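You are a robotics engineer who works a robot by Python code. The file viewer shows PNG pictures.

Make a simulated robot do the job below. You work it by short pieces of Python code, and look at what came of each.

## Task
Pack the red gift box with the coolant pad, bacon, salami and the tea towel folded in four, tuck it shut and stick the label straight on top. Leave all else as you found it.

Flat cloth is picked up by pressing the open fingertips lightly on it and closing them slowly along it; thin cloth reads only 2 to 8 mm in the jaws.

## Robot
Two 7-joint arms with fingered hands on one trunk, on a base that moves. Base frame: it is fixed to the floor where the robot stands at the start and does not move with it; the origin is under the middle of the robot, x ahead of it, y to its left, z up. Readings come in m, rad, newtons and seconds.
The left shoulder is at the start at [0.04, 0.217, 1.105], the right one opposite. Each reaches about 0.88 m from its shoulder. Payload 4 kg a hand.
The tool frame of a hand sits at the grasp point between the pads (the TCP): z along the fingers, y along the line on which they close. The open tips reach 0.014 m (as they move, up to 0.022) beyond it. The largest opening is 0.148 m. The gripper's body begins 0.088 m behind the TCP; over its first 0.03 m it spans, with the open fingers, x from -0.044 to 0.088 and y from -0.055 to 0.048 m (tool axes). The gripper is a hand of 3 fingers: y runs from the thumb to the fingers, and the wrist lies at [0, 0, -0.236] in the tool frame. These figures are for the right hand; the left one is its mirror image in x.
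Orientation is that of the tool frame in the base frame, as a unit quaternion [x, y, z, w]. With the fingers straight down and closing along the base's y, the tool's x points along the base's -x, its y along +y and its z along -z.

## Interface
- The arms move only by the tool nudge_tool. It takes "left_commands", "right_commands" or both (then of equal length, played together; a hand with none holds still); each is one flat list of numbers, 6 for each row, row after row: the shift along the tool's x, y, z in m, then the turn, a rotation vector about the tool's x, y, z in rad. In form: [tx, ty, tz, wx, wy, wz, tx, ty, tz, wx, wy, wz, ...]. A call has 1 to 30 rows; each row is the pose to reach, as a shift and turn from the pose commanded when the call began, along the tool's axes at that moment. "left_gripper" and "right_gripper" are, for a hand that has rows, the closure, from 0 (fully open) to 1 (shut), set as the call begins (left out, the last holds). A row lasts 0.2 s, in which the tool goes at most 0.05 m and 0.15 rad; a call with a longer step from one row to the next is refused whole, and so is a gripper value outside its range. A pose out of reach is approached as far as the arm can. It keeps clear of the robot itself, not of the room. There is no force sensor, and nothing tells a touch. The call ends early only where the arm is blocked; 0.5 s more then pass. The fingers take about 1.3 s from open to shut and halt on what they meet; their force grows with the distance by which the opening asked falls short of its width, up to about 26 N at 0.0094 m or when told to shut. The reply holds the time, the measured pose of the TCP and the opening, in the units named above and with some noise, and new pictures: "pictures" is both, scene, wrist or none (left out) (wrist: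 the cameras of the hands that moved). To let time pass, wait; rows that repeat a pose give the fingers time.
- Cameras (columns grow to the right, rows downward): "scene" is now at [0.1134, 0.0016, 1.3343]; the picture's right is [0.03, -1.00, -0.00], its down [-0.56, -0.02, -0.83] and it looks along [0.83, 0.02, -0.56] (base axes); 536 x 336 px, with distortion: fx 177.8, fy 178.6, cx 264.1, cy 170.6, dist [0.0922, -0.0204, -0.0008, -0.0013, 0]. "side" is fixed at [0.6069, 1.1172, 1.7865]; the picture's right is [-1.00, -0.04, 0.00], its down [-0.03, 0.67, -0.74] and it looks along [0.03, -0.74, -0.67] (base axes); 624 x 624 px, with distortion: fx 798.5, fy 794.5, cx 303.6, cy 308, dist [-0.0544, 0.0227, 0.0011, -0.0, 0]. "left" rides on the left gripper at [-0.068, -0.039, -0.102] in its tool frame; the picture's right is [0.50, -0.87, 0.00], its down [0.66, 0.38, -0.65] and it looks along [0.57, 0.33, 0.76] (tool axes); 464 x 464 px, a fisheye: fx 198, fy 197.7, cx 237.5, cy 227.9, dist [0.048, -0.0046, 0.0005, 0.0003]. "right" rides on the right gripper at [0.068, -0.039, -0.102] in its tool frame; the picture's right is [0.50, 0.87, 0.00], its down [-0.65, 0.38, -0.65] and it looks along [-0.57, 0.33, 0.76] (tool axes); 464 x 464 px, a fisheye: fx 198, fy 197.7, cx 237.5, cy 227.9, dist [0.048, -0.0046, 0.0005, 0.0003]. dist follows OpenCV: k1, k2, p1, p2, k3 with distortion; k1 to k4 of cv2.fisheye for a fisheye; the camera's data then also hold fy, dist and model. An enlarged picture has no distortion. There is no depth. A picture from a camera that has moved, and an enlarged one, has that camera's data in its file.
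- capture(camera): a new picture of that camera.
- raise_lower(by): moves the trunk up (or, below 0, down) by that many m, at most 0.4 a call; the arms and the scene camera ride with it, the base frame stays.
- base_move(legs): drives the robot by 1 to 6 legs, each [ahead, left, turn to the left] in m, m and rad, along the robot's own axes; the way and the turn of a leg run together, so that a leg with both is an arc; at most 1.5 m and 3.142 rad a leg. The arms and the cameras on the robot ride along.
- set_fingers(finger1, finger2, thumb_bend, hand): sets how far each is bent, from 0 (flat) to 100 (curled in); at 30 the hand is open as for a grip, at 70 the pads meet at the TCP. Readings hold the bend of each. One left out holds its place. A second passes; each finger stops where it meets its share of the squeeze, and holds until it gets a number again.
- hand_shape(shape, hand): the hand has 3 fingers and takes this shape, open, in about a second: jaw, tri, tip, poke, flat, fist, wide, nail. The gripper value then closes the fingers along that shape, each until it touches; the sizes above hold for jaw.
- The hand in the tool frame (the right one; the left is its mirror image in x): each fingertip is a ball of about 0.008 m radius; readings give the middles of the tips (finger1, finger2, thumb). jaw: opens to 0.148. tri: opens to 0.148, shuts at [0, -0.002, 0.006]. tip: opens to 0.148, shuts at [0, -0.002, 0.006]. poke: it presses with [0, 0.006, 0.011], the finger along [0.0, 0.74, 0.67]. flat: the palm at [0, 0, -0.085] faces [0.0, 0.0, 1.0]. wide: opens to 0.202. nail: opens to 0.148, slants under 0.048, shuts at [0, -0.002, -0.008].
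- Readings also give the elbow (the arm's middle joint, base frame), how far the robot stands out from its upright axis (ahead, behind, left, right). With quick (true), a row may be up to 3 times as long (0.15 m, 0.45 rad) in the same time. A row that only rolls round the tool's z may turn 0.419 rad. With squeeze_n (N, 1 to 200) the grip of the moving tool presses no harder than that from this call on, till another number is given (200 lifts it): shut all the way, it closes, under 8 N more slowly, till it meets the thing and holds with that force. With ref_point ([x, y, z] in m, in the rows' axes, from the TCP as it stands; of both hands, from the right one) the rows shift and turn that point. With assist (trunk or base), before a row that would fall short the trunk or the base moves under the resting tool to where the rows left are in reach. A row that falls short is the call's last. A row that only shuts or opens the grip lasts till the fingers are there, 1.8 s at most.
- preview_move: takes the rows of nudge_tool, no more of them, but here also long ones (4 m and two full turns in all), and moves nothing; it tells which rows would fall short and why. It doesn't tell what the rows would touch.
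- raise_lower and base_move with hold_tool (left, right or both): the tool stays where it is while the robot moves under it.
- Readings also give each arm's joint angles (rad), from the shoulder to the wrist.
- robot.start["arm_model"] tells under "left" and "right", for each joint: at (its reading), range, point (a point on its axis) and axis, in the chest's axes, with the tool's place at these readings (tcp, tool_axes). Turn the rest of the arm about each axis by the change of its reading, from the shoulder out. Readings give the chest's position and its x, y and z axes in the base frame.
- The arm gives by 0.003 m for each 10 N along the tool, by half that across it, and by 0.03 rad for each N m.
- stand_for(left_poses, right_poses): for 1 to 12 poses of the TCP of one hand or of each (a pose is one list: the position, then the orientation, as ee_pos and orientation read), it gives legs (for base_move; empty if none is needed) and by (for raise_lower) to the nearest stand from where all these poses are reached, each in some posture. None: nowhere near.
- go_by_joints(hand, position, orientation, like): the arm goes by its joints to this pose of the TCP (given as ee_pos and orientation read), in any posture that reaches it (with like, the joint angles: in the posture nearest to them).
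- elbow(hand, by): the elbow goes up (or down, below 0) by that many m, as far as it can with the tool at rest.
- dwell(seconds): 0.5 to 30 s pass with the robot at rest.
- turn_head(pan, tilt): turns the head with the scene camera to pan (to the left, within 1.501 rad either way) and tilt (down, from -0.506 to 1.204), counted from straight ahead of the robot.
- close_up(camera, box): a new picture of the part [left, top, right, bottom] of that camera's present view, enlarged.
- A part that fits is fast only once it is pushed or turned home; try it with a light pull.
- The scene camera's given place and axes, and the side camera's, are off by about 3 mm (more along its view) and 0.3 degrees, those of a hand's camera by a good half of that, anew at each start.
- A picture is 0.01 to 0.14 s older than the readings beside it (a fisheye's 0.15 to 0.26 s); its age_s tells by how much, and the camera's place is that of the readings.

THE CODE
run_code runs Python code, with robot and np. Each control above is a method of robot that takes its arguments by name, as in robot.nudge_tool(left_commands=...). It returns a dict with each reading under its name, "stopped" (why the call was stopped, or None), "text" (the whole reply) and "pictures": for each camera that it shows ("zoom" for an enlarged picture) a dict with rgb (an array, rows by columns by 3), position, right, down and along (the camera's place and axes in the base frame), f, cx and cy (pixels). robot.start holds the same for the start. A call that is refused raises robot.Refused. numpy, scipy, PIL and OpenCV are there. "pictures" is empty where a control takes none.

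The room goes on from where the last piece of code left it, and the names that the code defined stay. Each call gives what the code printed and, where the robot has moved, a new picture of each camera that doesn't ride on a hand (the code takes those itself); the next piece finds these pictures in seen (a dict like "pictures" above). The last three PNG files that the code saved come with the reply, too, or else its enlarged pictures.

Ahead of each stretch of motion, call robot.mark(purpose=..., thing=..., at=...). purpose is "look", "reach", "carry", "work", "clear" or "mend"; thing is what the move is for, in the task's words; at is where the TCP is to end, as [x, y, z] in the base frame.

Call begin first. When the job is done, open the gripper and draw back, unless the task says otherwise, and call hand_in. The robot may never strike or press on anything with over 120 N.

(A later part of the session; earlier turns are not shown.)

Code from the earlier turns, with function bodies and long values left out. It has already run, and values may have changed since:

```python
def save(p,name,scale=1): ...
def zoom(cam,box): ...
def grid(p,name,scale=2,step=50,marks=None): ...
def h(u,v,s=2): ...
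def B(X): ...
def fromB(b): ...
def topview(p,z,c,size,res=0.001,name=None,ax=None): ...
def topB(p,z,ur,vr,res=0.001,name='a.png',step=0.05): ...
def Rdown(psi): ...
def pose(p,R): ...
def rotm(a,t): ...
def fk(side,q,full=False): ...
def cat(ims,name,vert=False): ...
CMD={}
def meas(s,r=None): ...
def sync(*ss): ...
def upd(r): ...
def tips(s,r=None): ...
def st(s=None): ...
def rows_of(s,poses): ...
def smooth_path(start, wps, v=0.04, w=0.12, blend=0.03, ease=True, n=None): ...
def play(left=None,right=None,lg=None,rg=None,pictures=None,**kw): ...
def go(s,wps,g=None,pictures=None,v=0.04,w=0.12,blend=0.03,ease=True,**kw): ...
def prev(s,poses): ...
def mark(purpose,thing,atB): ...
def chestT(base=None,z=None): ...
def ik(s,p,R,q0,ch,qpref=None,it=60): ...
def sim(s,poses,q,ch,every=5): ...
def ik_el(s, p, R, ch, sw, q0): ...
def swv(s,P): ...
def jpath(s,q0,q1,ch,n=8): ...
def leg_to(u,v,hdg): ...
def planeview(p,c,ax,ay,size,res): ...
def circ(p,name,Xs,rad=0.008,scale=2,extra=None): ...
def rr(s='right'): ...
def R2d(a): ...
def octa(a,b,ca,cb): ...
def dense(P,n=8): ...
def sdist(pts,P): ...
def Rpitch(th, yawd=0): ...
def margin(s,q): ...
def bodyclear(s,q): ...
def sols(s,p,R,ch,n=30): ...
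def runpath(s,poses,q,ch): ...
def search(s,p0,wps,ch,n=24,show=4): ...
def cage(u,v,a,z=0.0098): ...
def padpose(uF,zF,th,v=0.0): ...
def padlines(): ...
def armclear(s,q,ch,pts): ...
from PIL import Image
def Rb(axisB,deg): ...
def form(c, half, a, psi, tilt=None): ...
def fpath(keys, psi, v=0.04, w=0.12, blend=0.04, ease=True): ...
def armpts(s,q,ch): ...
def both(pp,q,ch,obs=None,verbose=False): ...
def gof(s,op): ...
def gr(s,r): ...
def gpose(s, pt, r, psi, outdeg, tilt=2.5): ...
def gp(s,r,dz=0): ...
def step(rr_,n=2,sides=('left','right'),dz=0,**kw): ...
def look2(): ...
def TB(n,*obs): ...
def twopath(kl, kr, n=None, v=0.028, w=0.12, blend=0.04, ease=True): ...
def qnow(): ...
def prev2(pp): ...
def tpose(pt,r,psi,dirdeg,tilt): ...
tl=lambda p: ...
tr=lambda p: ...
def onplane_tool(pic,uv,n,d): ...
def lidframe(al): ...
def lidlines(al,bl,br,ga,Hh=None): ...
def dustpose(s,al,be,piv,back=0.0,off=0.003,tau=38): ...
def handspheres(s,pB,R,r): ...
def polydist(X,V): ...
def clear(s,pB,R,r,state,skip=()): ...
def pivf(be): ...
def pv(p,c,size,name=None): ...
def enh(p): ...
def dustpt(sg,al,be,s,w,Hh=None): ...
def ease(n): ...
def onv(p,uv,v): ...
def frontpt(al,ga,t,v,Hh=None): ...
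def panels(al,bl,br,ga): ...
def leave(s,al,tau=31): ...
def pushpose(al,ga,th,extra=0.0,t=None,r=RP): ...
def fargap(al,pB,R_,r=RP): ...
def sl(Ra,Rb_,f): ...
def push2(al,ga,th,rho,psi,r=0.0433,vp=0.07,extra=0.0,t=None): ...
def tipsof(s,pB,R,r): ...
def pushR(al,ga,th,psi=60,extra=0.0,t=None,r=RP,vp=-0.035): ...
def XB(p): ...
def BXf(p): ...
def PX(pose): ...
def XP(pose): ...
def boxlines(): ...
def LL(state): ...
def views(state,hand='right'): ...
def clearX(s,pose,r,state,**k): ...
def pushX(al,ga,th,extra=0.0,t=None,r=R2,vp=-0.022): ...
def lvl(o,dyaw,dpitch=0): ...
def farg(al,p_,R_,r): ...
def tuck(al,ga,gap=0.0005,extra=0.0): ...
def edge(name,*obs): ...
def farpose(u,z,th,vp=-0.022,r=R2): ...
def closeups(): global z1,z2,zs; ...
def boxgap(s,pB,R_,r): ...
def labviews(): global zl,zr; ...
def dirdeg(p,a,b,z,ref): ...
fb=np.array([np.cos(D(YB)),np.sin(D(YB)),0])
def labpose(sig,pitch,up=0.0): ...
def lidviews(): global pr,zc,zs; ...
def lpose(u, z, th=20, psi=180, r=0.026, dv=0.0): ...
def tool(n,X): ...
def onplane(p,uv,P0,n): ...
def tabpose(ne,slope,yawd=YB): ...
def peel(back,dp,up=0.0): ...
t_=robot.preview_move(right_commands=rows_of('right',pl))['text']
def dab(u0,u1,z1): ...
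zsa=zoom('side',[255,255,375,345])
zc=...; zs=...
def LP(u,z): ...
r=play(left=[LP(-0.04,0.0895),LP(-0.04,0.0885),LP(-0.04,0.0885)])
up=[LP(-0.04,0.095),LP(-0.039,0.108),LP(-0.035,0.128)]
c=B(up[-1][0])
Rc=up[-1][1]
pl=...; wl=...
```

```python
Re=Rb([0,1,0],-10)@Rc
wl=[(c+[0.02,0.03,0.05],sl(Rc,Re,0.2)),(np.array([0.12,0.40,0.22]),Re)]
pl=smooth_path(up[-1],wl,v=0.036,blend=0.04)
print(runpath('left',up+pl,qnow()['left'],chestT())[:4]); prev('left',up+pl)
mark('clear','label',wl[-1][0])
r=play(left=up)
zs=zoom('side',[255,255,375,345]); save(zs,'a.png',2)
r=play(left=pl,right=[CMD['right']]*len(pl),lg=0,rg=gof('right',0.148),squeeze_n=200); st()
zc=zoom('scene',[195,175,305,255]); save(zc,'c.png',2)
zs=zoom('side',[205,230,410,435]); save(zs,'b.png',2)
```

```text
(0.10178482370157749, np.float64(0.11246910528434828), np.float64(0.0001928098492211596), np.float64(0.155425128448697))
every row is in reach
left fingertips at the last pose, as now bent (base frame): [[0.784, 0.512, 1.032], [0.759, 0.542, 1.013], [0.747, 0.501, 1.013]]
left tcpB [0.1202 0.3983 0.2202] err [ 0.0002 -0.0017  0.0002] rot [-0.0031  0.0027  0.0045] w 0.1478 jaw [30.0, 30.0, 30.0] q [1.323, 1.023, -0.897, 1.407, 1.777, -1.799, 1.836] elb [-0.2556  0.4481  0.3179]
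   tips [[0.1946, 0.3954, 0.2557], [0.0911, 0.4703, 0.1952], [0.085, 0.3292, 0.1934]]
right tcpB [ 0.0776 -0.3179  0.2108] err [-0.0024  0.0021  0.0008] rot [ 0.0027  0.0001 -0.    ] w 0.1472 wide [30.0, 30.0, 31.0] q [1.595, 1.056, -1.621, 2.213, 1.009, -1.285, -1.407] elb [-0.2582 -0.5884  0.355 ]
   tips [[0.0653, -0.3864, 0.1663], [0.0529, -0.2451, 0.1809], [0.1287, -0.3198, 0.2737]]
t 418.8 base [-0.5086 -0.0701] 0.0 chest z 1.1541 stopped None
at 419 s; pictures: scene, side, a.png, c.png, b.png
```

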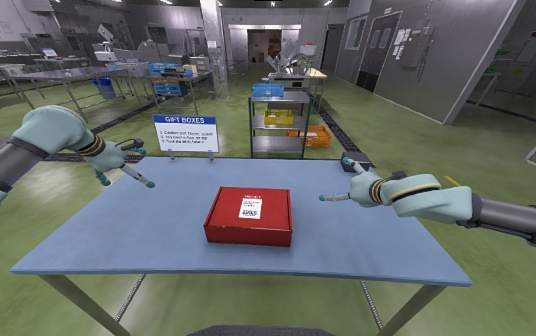

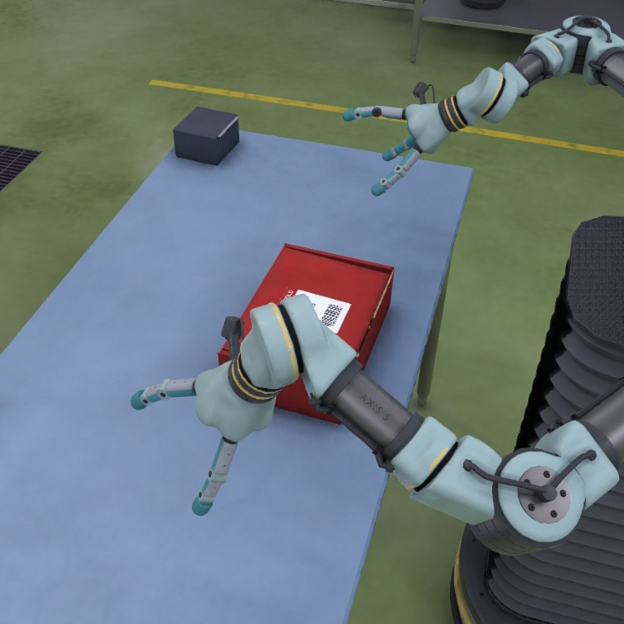

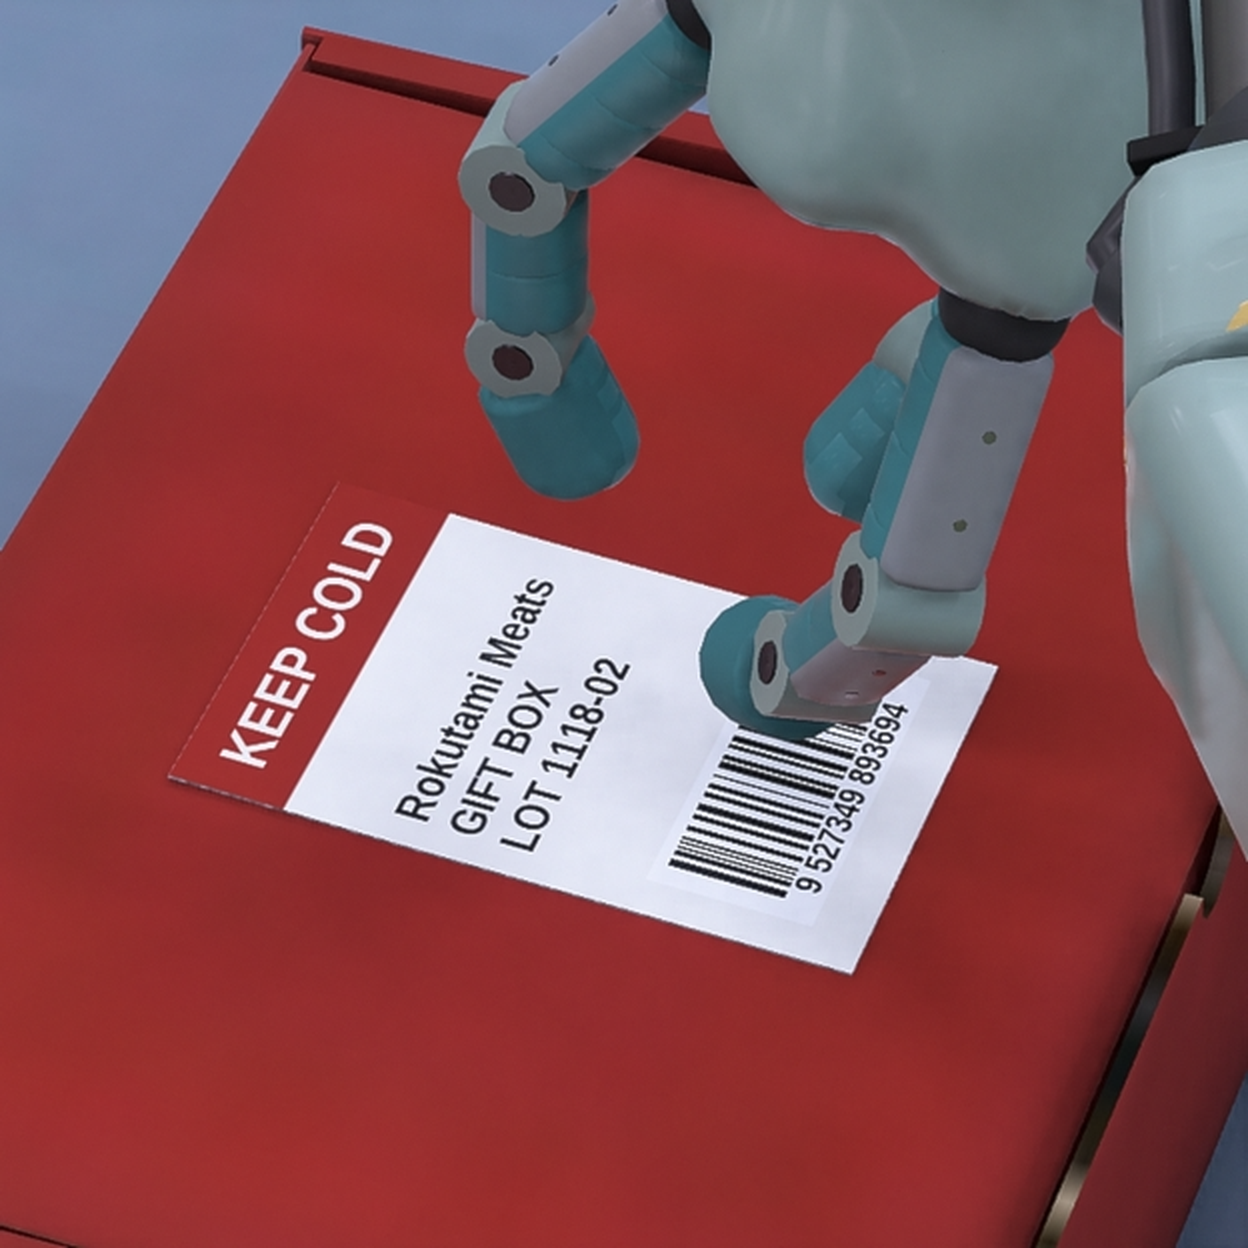

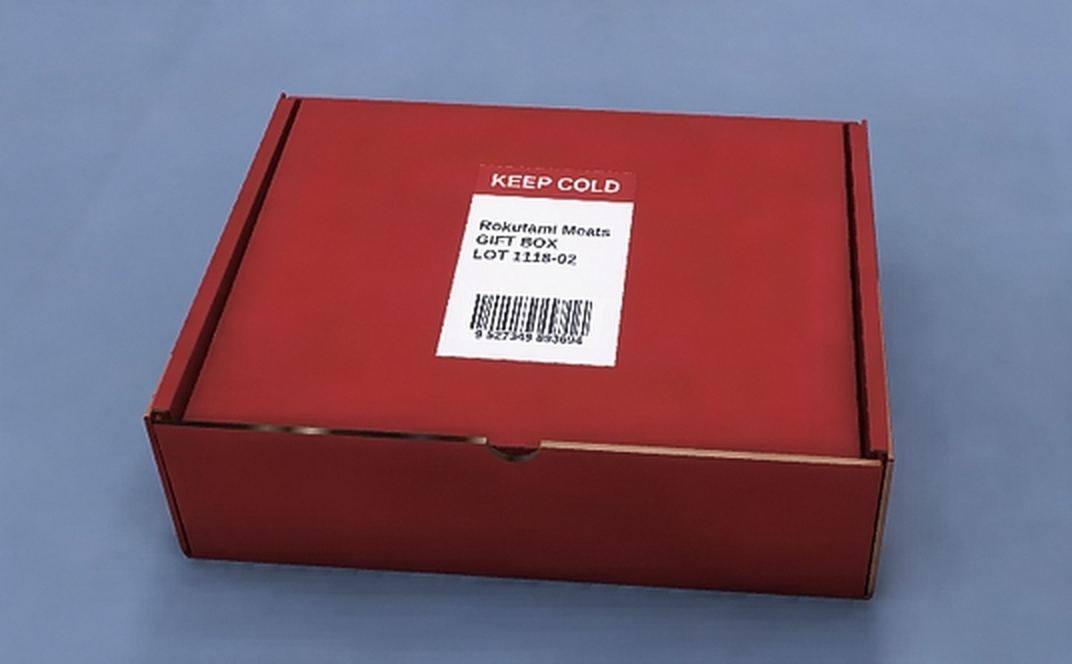

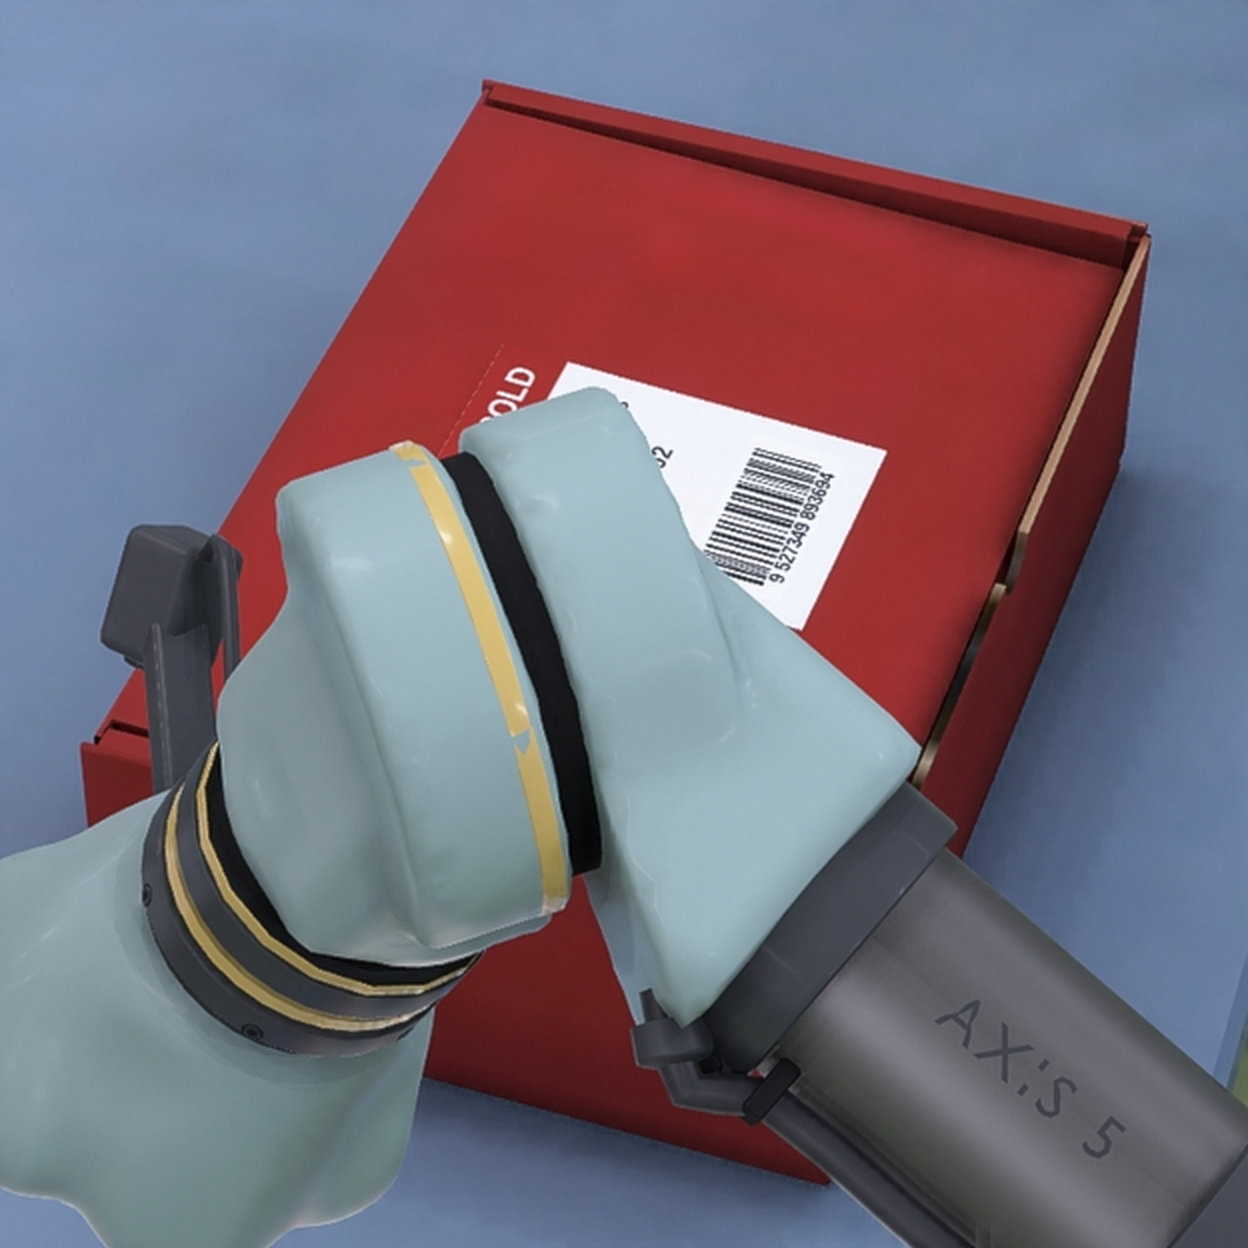

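```python
dirdeg(zc,h(436,355),h(615,366),0.089,'label near edge')
dirdeg(zc,h(472,195),h(634,203),0.092,'label band')
dirdeg(zc,h(305,98),h(840,122),0.0935,'lid far edge')
dirdeg(zc,h(160,420),h(880,461),0.0915,'front rim')
dirdeg(zc,h(190,558),h(870,599),0.0,'front bottom')
now=robot.capture(camera='side')['pictures']['side']
Image.fromarray(np.hstack([robot.start['pictures']['side']['rgb'],now['rgb']])).save('a.png')
z1=zoom('scene',[196,208,240,250]); z2=zoom('scene',[262,212,306,254])
Image.fromarray(np.vstack([z1['rgb'],z2['rgb']])).resize((1072,4*z1['rgb'].shape[0]),Image.LANCZOS).save('c.png')
```

```text
label near edge [0.042  0.0357 0.089 ] [ 0.0382 -0.0398  0.089 ] -2.90
label band [0.1369 0.0324 0.092 ] [ 0.1336 -0.0441  0.092 ] -2.48
lid far edge [0.2047 0.1262 0.0935] [ 0.1934 -0.1447  0.0935] -2.40
front rim [0.0033 0.1405 0.0915] [-0.0084 -0.1452  0.0915] -2.35
front bottom [0.0039 0.1444 0.    ] [-0.0076 -0.1488  0.    ] -2.23
at 419 s; pictures: a.png, c.png
```

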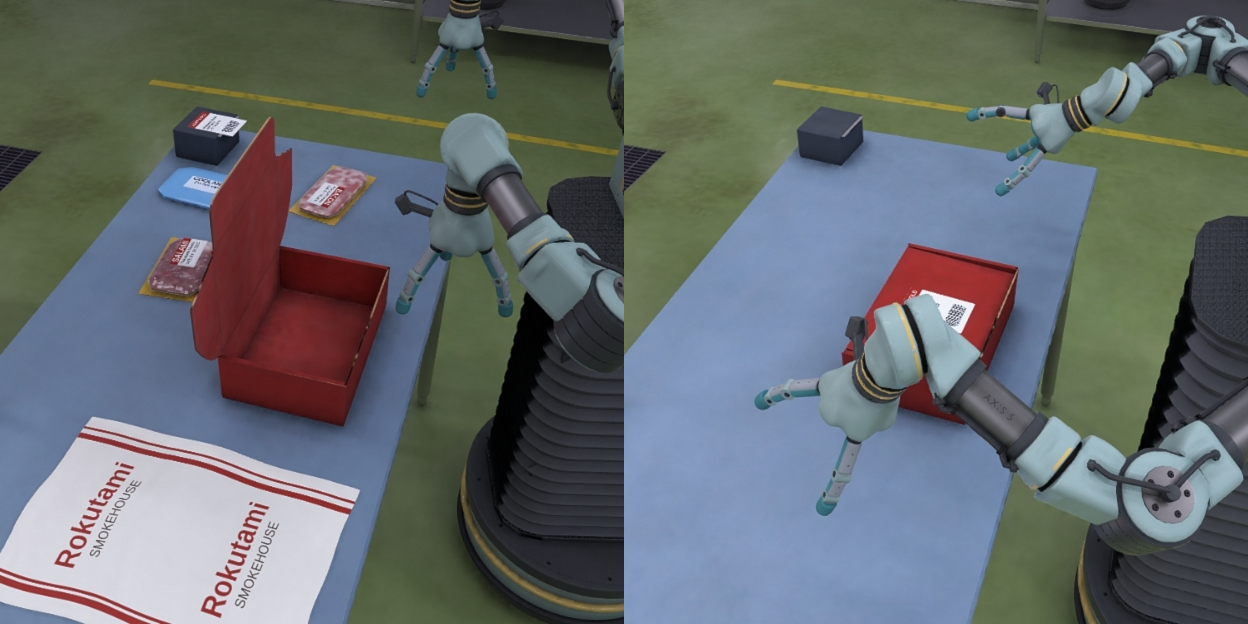

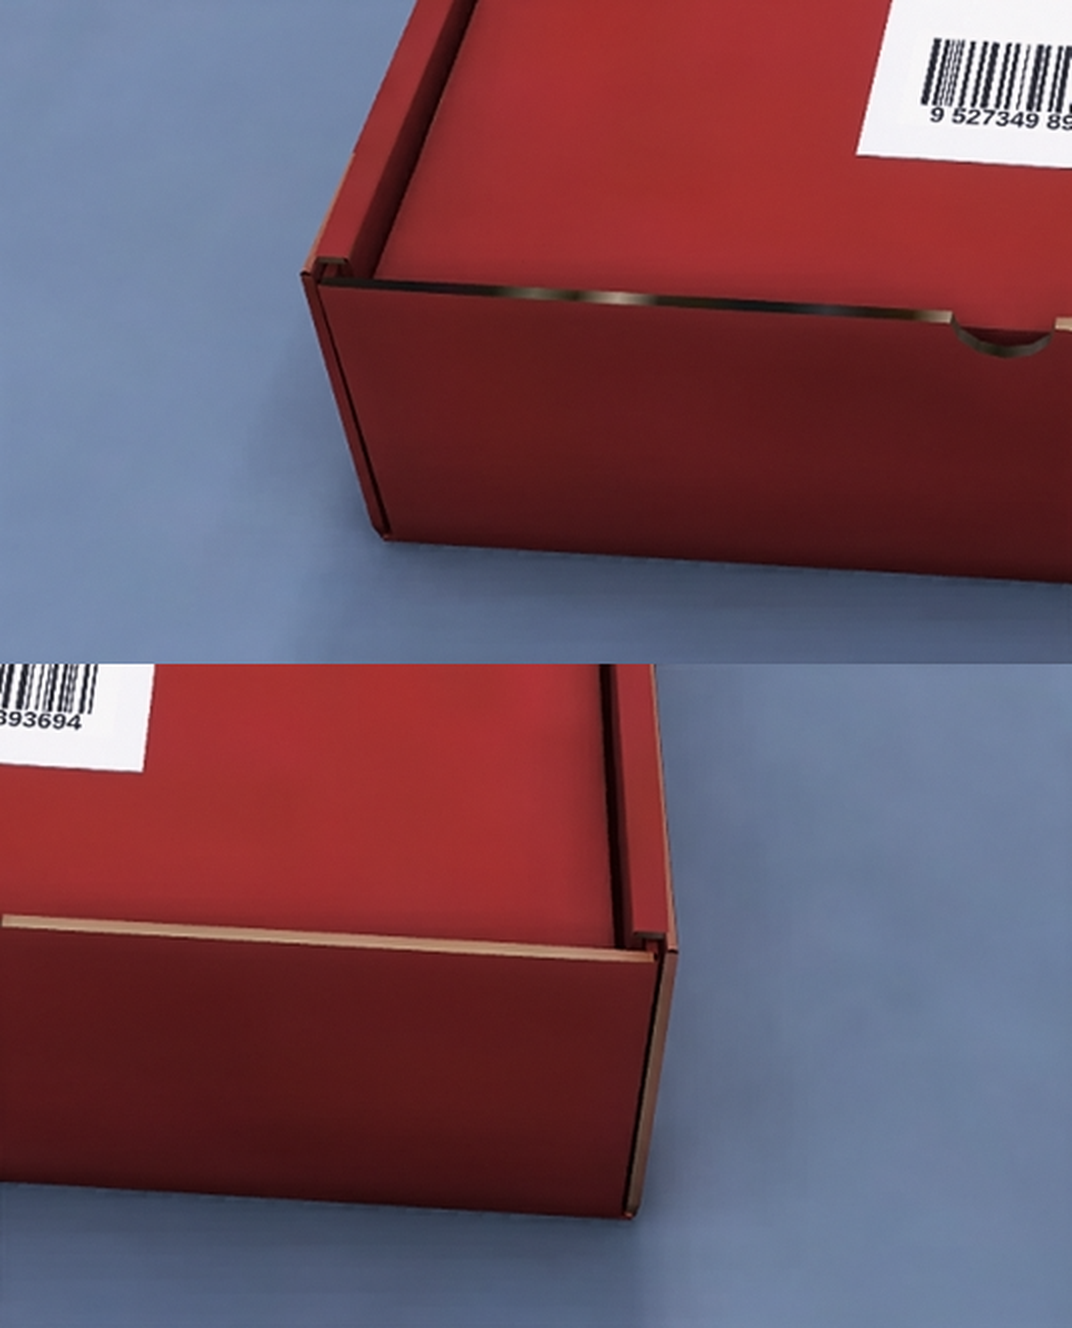

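Request:
hand_in()

```text
Handed in.
```

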